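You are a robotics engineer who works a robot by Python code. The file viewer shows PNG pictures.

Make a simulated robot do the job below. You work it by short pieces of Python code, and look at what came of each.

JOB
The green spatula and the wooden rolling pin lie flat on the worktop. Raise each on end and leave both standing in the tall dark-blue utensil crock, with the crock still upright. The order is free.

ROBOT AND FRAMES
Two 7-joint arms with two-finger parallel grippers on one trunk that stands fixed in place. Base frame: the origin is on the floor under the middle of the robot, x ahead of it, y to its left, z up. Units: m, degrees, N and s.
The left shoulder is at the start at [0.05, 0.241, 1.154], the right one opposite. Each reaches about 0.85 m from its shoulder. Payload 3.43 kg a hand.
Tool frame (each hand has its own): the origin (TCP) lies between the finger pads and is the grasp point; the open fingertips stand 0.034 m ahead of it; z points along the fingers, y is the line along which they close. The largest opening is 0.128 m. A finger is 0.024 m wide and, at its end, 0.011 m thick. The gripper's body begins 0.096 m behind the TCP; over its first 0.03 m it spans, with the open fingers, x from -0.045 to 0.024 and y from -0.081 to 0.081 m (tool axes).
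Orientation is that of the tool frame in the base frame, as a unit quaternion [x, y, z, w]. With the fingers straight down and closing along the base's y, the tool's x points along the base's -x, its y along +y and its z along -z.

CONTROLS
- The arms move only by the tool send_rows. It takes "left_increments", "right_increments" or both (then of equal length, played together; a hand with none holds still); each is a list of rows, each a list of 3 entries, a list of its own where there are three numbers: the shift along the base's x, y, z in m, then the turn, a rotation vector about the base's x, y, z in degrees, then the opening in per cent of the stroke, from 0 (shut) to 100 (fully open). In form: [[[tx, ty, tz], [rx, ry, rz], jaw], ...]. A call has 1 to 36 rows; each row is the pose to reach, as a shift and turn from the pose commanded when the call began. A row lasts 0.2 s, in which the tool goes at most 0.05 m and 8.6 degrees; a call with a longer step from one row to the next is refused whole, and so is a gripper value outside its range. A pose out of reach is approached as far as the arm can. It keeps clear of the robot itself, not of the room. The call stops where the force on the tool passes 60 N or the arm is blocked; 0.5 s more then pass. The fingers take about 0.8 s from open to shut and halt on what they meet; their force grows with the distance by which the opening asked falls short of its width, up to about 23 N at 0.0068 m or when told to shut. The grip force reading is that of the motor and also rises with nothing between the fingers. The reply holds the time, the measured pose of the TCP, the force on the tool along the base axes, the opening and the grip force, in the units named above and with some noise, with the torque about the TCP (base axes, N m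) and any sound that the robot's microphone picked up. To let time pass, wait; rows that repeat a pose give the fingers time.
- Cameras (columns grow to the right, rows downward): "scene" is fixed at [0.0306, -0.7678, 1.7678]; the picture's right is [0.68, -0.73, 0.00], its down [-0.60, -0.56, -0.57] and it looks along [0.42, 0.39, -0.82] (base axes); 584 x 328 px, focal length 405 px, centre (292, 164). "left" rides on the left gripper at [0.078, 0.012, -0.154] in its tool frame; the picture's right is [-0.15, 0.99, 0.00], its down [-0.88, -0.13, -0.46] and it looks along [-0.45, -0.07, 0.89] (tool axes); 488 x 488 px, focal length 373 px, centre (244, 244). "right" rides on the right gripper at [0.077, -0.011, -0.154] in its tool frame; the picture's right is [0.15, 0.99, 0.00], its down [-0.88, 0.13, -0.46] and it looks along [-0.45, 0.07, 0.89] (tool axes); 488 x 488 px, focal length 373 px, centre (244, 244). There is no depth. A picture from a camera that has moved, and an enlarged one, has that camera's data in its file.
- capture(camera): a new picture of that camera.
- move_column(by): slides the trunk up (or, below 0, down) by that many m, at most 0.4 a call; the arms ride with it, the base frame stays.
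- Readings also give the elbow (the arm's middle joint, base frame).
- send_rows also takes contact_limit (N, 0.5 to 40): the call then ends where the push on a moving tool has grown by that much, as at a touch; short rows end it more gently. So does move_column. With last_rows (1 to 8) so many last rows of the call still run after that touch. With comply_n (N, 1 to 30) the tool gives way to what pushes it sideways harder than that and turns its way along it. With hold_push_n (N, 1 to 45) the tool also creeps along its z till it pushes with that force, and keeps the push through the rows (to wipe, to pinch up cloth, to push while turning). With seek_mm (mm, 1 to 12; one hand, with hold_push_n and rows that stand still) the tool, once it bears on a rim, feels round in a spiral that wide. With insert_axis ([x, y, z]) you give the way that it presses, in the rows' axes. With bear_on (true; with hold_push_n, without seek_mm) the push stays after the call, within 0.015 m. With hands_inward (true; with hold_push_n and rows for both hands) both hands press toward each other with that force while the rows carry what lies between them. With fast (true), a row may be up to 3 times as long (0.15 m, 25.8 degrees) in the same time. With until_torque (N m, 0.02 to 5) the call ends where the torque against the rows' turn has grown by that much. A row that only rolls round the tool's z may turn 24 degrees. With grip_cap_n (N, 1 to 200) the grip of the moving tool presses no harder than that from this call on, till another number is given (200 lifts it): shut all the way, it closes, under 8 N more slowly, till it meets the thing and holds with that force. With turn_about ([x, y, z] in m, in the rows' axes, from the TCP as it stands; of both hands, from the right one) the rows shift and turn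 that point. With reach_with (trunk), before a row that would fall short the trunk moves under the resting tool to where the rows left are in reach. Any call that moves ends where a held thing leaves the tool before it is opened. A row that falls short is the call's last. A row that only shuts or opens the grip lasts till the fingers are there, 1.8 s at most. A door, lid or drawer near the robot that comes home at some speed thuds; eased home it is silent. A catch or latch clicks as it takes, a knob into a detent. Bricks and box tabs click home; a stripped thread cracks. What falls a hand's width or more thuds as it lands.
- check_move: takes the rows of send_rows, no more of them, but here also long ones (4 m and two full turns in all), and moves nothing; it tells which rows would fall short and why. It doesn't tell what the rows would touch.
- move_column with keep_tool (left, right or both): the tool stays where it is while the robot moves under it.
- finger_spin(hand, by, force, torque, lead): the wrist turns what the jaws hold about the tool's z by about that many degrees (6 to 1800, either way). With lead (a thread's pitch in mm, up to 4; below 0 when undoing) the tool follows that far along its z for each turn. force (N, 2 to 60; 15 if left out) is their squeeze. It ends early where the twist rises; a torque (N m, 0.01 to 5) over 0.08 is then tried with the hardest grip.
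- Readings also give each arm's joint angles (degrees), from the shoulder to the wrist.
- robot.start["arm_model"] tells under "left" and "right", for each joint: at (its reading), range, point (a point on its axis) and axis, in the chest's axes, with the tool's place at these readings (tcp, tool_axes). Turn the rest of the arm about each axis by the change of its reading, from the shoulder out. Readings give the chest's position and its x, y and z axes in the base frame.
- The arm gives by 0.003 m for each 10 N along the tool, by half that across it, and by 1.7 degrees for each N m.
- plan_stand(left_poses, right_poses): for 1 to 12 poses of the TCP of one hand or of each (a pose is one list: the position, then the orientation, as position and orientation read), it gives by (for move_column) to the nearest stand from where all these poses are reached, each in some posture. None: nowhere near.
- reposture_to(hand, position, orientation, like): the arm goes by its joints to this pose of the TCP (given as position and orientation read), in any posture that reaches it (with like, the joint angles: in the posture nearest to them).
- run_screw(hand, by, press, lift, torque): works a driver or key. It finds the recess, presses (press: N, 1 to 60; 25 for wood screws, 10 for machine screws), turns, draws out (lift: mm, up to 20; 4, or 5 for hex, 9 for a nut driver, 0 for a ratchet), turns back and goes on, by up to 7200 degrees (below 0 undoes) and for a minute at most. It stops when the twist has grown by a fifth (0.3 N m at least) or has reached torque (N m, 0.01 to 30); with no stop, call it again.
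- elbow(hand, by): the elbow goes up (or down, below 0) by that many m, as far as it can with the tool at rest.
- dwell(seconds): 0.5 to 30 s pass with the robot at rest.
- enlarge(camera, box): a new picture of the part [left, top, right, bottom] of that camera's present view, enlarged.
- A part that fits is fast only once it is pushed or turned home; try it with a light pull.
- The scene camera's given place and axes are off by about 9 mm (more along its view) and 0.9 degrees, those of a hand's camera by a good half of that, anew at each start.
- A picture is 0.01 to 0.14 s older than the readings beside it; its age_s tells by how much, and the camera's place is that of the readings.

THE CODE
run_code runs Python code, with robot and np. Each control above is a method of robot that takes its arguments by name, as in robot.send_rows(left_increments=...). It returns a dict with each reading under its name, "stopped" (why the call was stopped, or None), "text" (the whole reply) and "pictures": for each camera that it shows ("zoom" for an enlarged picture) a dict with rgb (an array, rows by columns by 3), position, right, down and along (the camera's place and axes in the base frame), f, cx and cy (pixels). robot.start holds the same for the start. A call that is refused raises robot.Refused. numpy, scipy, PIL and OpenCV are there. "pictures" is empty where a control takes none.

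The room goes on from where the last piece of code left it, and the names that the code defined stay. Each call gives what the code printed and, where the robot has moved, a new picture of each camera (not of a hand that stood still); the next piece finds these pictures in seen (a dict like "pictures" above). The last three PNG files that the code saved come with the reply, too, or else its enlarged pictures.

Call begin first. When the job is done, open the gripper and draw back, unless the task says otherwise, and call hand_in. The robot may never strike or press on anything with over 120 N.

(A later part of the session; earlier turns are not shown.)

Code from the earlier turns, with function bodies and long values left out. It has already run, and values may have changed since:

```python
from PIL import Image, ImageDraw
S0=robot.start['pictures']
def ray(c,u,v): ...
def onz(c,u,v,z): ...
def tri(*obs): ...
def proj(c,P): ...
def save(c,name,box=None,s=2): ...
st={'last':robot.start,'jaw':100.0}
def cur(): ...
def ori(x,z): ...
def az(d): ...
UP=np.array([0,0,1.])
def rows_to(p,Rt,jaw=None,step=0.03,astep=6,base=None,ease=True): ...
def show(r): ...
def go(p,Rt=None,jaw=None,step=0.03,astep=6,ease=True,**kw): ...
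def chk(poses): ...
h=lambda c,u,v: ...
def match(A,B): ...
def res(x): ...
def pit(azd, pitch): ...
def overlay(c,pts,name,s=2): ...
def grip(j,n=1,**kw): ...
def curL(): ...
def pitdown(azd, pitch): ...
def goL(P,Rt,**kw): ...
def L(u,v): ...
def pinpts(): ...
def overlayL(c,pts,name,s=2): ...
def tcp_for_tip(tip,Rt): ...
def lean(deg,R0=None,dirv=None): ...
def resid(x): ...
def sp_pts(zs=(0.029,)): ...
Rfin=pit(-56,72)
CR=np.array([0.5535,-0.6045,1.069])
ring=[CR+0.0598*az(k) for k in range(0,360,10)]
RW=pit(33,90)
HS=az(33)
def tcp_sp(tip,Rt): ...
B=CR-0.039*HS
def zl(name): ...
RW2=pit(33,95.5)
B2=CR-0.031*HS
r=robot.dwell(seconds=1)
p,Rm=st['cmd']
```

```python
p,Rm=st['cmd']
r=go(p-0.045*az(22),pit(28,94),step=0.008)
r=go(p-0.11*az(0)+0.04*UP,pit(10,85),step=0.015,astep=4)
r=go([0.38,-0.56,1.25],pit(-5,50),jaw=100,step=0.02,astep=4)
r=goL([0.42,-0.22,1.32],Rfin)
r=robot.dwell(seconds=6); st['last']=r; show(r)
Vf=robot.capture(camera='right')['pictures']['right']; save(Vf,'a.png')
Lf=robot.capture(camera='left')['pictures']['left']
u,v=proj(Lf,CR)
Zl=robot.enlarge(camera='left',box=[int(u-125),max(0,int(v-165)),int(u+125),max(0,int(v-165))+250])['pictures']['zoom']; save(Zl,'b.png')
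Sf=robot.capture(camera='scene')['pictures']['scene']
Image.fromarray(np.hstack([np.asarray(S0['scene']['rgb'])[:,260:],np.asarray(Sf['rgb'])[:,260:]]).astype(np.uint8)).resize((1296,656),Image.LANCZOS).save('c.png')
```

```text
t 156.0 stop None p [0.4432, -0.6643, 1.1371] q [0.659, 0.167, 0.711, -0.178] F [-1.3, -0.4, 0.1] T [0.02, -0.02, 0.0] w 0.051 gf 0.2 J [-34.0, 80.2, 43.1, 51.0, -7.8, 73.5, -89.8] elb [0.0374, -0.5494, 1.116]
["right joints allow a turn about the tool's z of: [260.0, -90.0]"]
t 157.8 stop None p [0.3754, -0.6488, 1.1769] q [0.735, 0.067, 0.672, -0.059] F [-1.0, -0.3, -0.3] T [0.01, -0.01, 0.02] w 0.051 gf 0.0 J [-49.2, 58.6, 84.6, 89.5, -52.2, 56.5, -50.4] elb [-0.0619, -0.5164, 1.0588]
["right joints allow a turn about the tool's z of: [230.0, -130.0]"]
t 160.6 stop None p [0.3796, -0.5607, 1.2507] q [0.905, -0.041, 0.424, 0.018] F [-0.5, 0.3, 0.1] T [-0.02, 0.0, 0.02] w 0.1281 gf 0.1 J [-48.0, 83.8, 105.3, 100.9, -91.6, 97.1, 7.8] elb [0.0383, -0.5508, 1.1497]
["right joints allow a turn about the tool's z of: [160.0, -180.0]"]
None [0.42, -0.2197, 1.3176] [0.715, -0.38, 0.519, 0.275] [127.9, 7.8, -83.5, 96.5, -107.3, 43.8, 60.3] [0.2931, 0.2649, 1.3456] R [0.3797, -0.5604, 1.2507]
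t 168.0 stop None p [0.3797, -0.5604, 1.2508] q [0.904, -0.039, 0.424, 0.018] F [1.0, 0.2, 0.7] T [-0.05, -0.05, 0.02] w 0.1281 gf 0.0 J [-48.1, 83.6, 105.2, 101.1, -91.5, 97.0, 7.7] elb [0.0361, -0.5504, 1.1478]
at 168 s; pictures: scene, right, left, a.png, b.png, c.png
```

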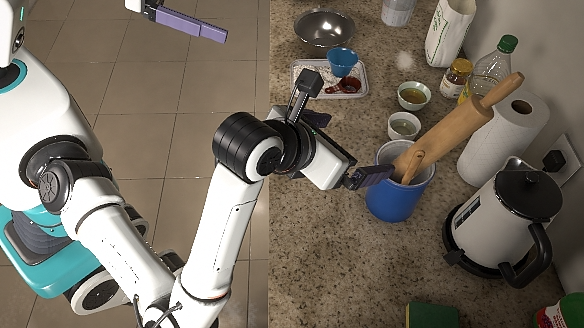

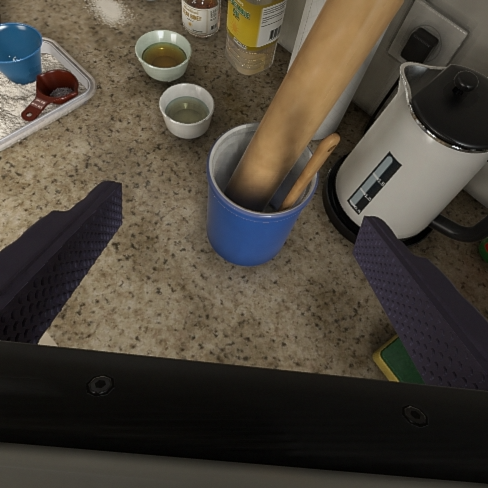

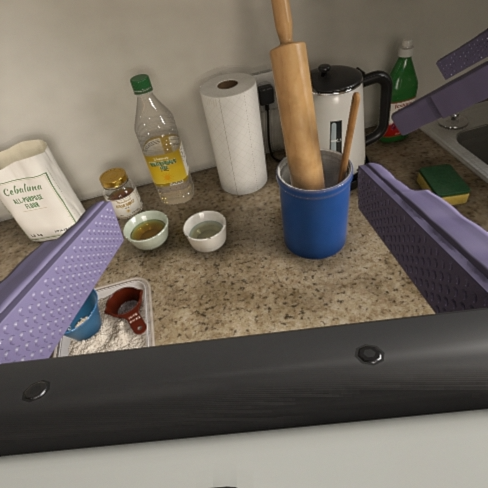

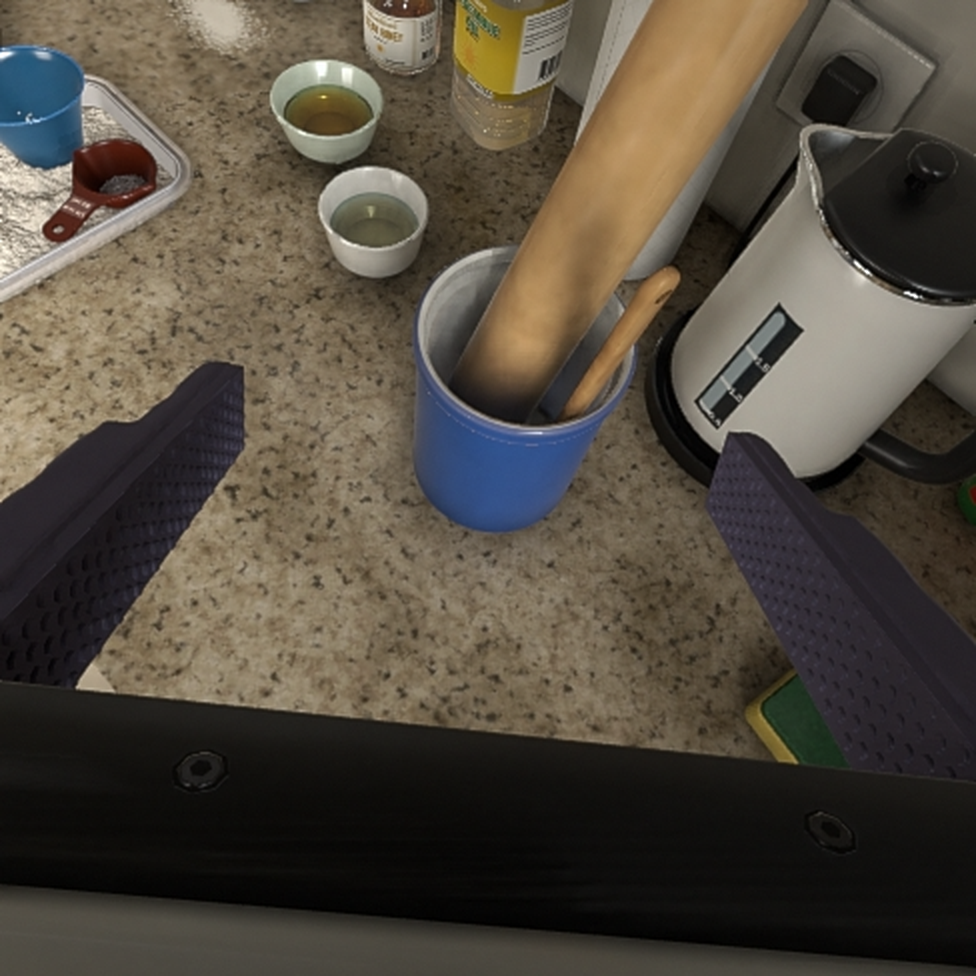

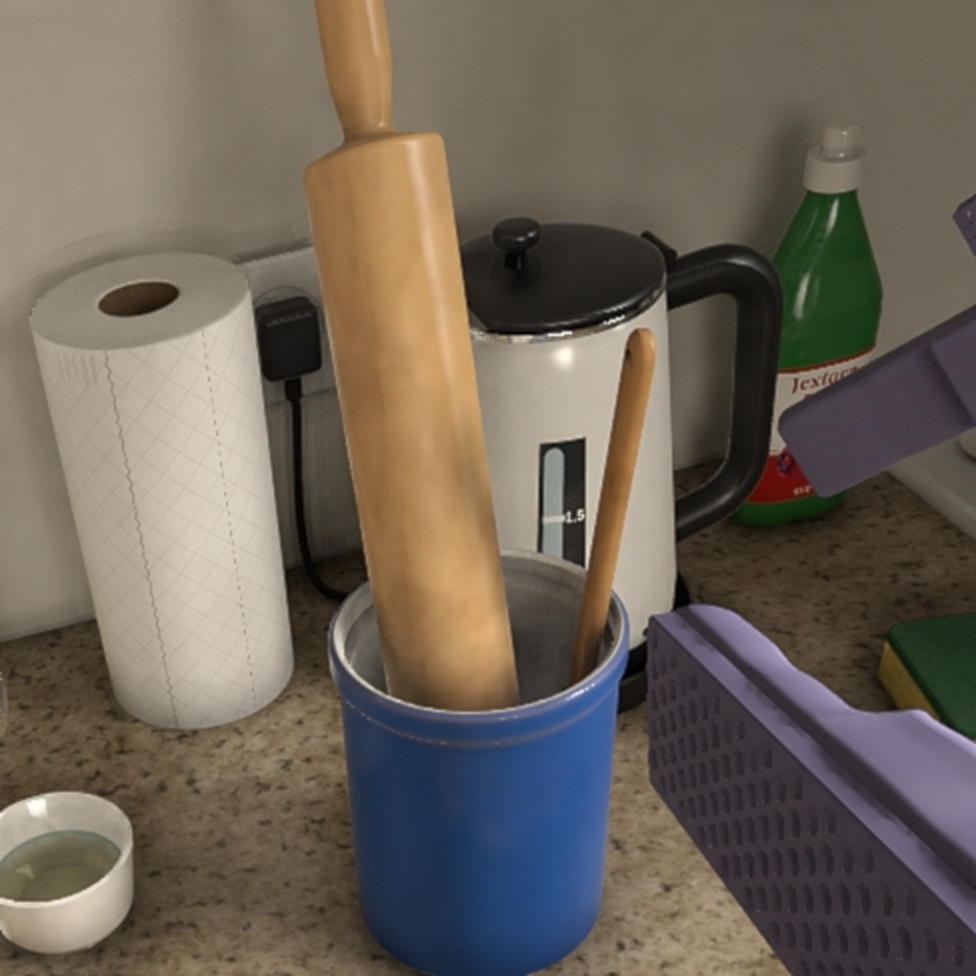

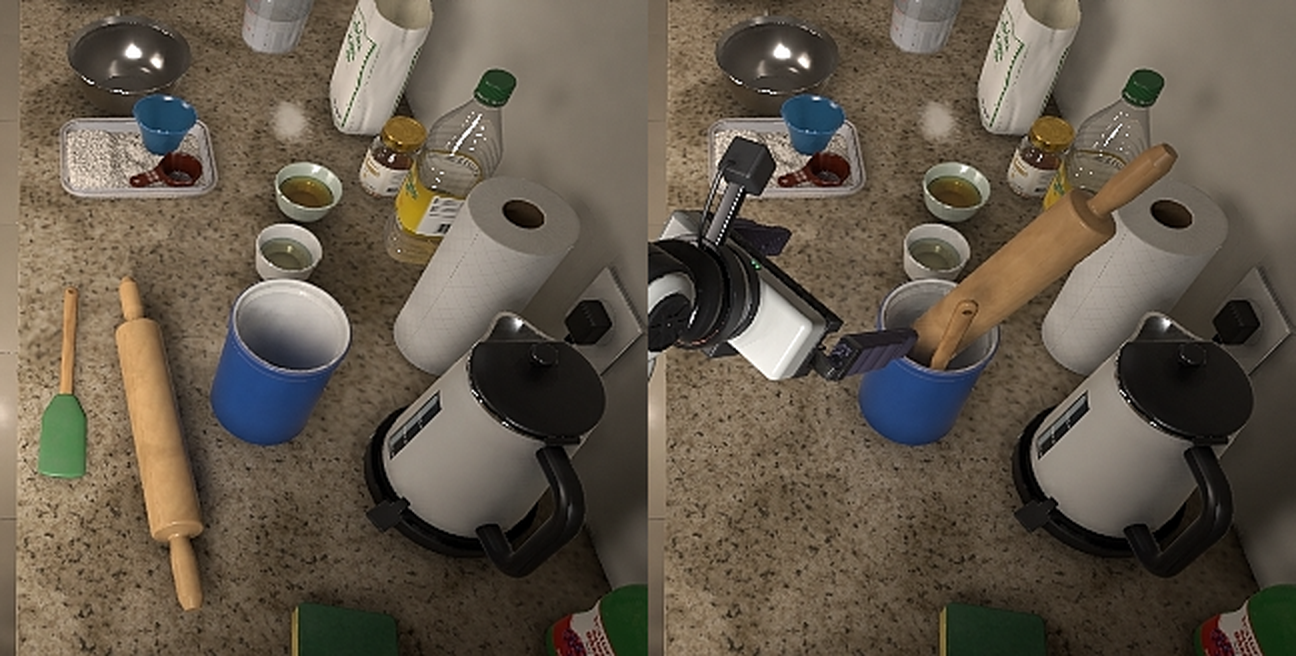

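```python
r=go([0.33,-0.48,1.25],pit(-5,25),step=0.02,astep=4)
r=robot.dwell(seconds=5); st['last']=r
Z=robot.enlarge(camera='scene',box=[340,55,560,230])['pictures']['zoom']; overlay(Z,ring,'c.png')
```

```text
t 172.2 stop None p [0.3314, -0.4802, 1.2491] q [0.975, -0.04, 0.217, 0.009] F [0.7, 0.9, 0.6] T [0.01, -0.01, -0.01] w 0.1281 gf 0.0 J [27.2, 109.1, 19.0, 99.6, -68.7, 107.1, 19.6] elb [0.0194, -0.5317, 1.2605]
["right joints allow a turn about the tool's z of: [170.0, -190.0]"]
at 177 s; pictures: scene, right, c.png
```

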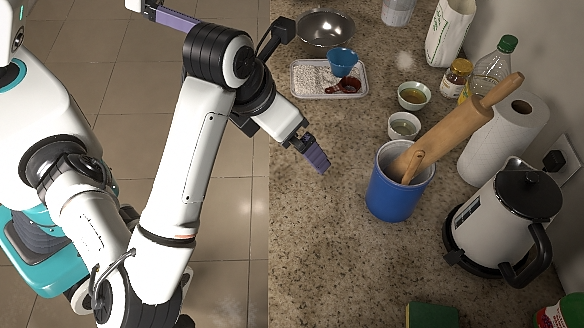

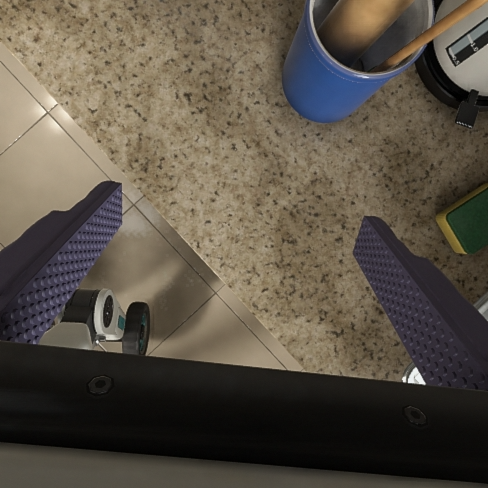

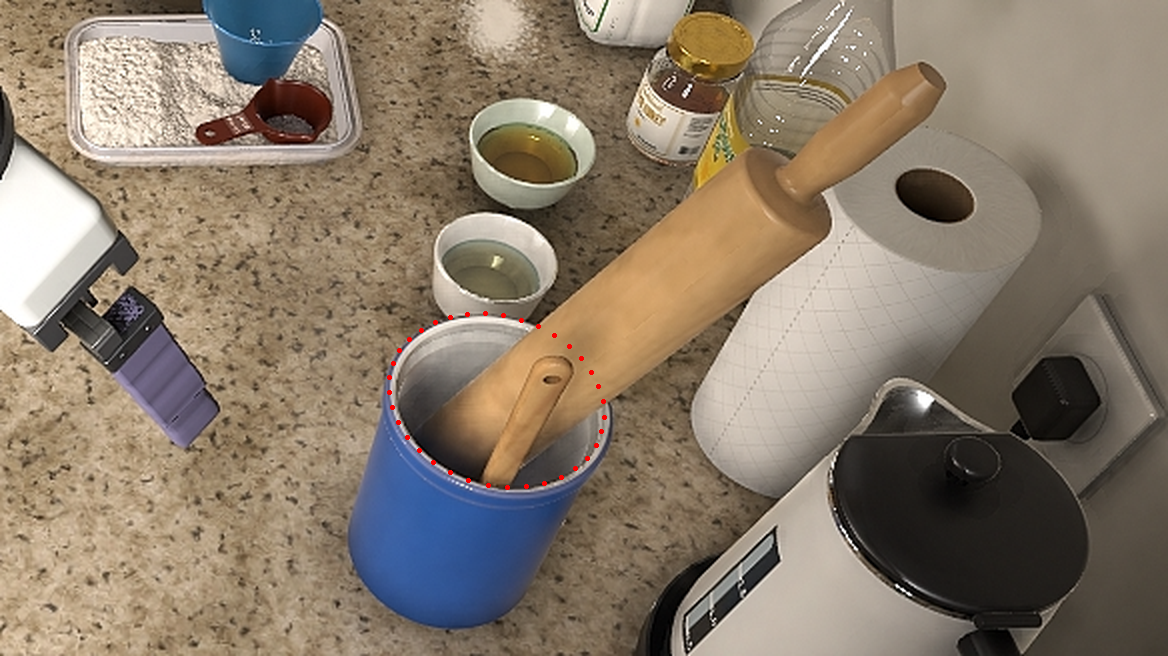

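Request:
hand_in()

```text
Handed in.
```

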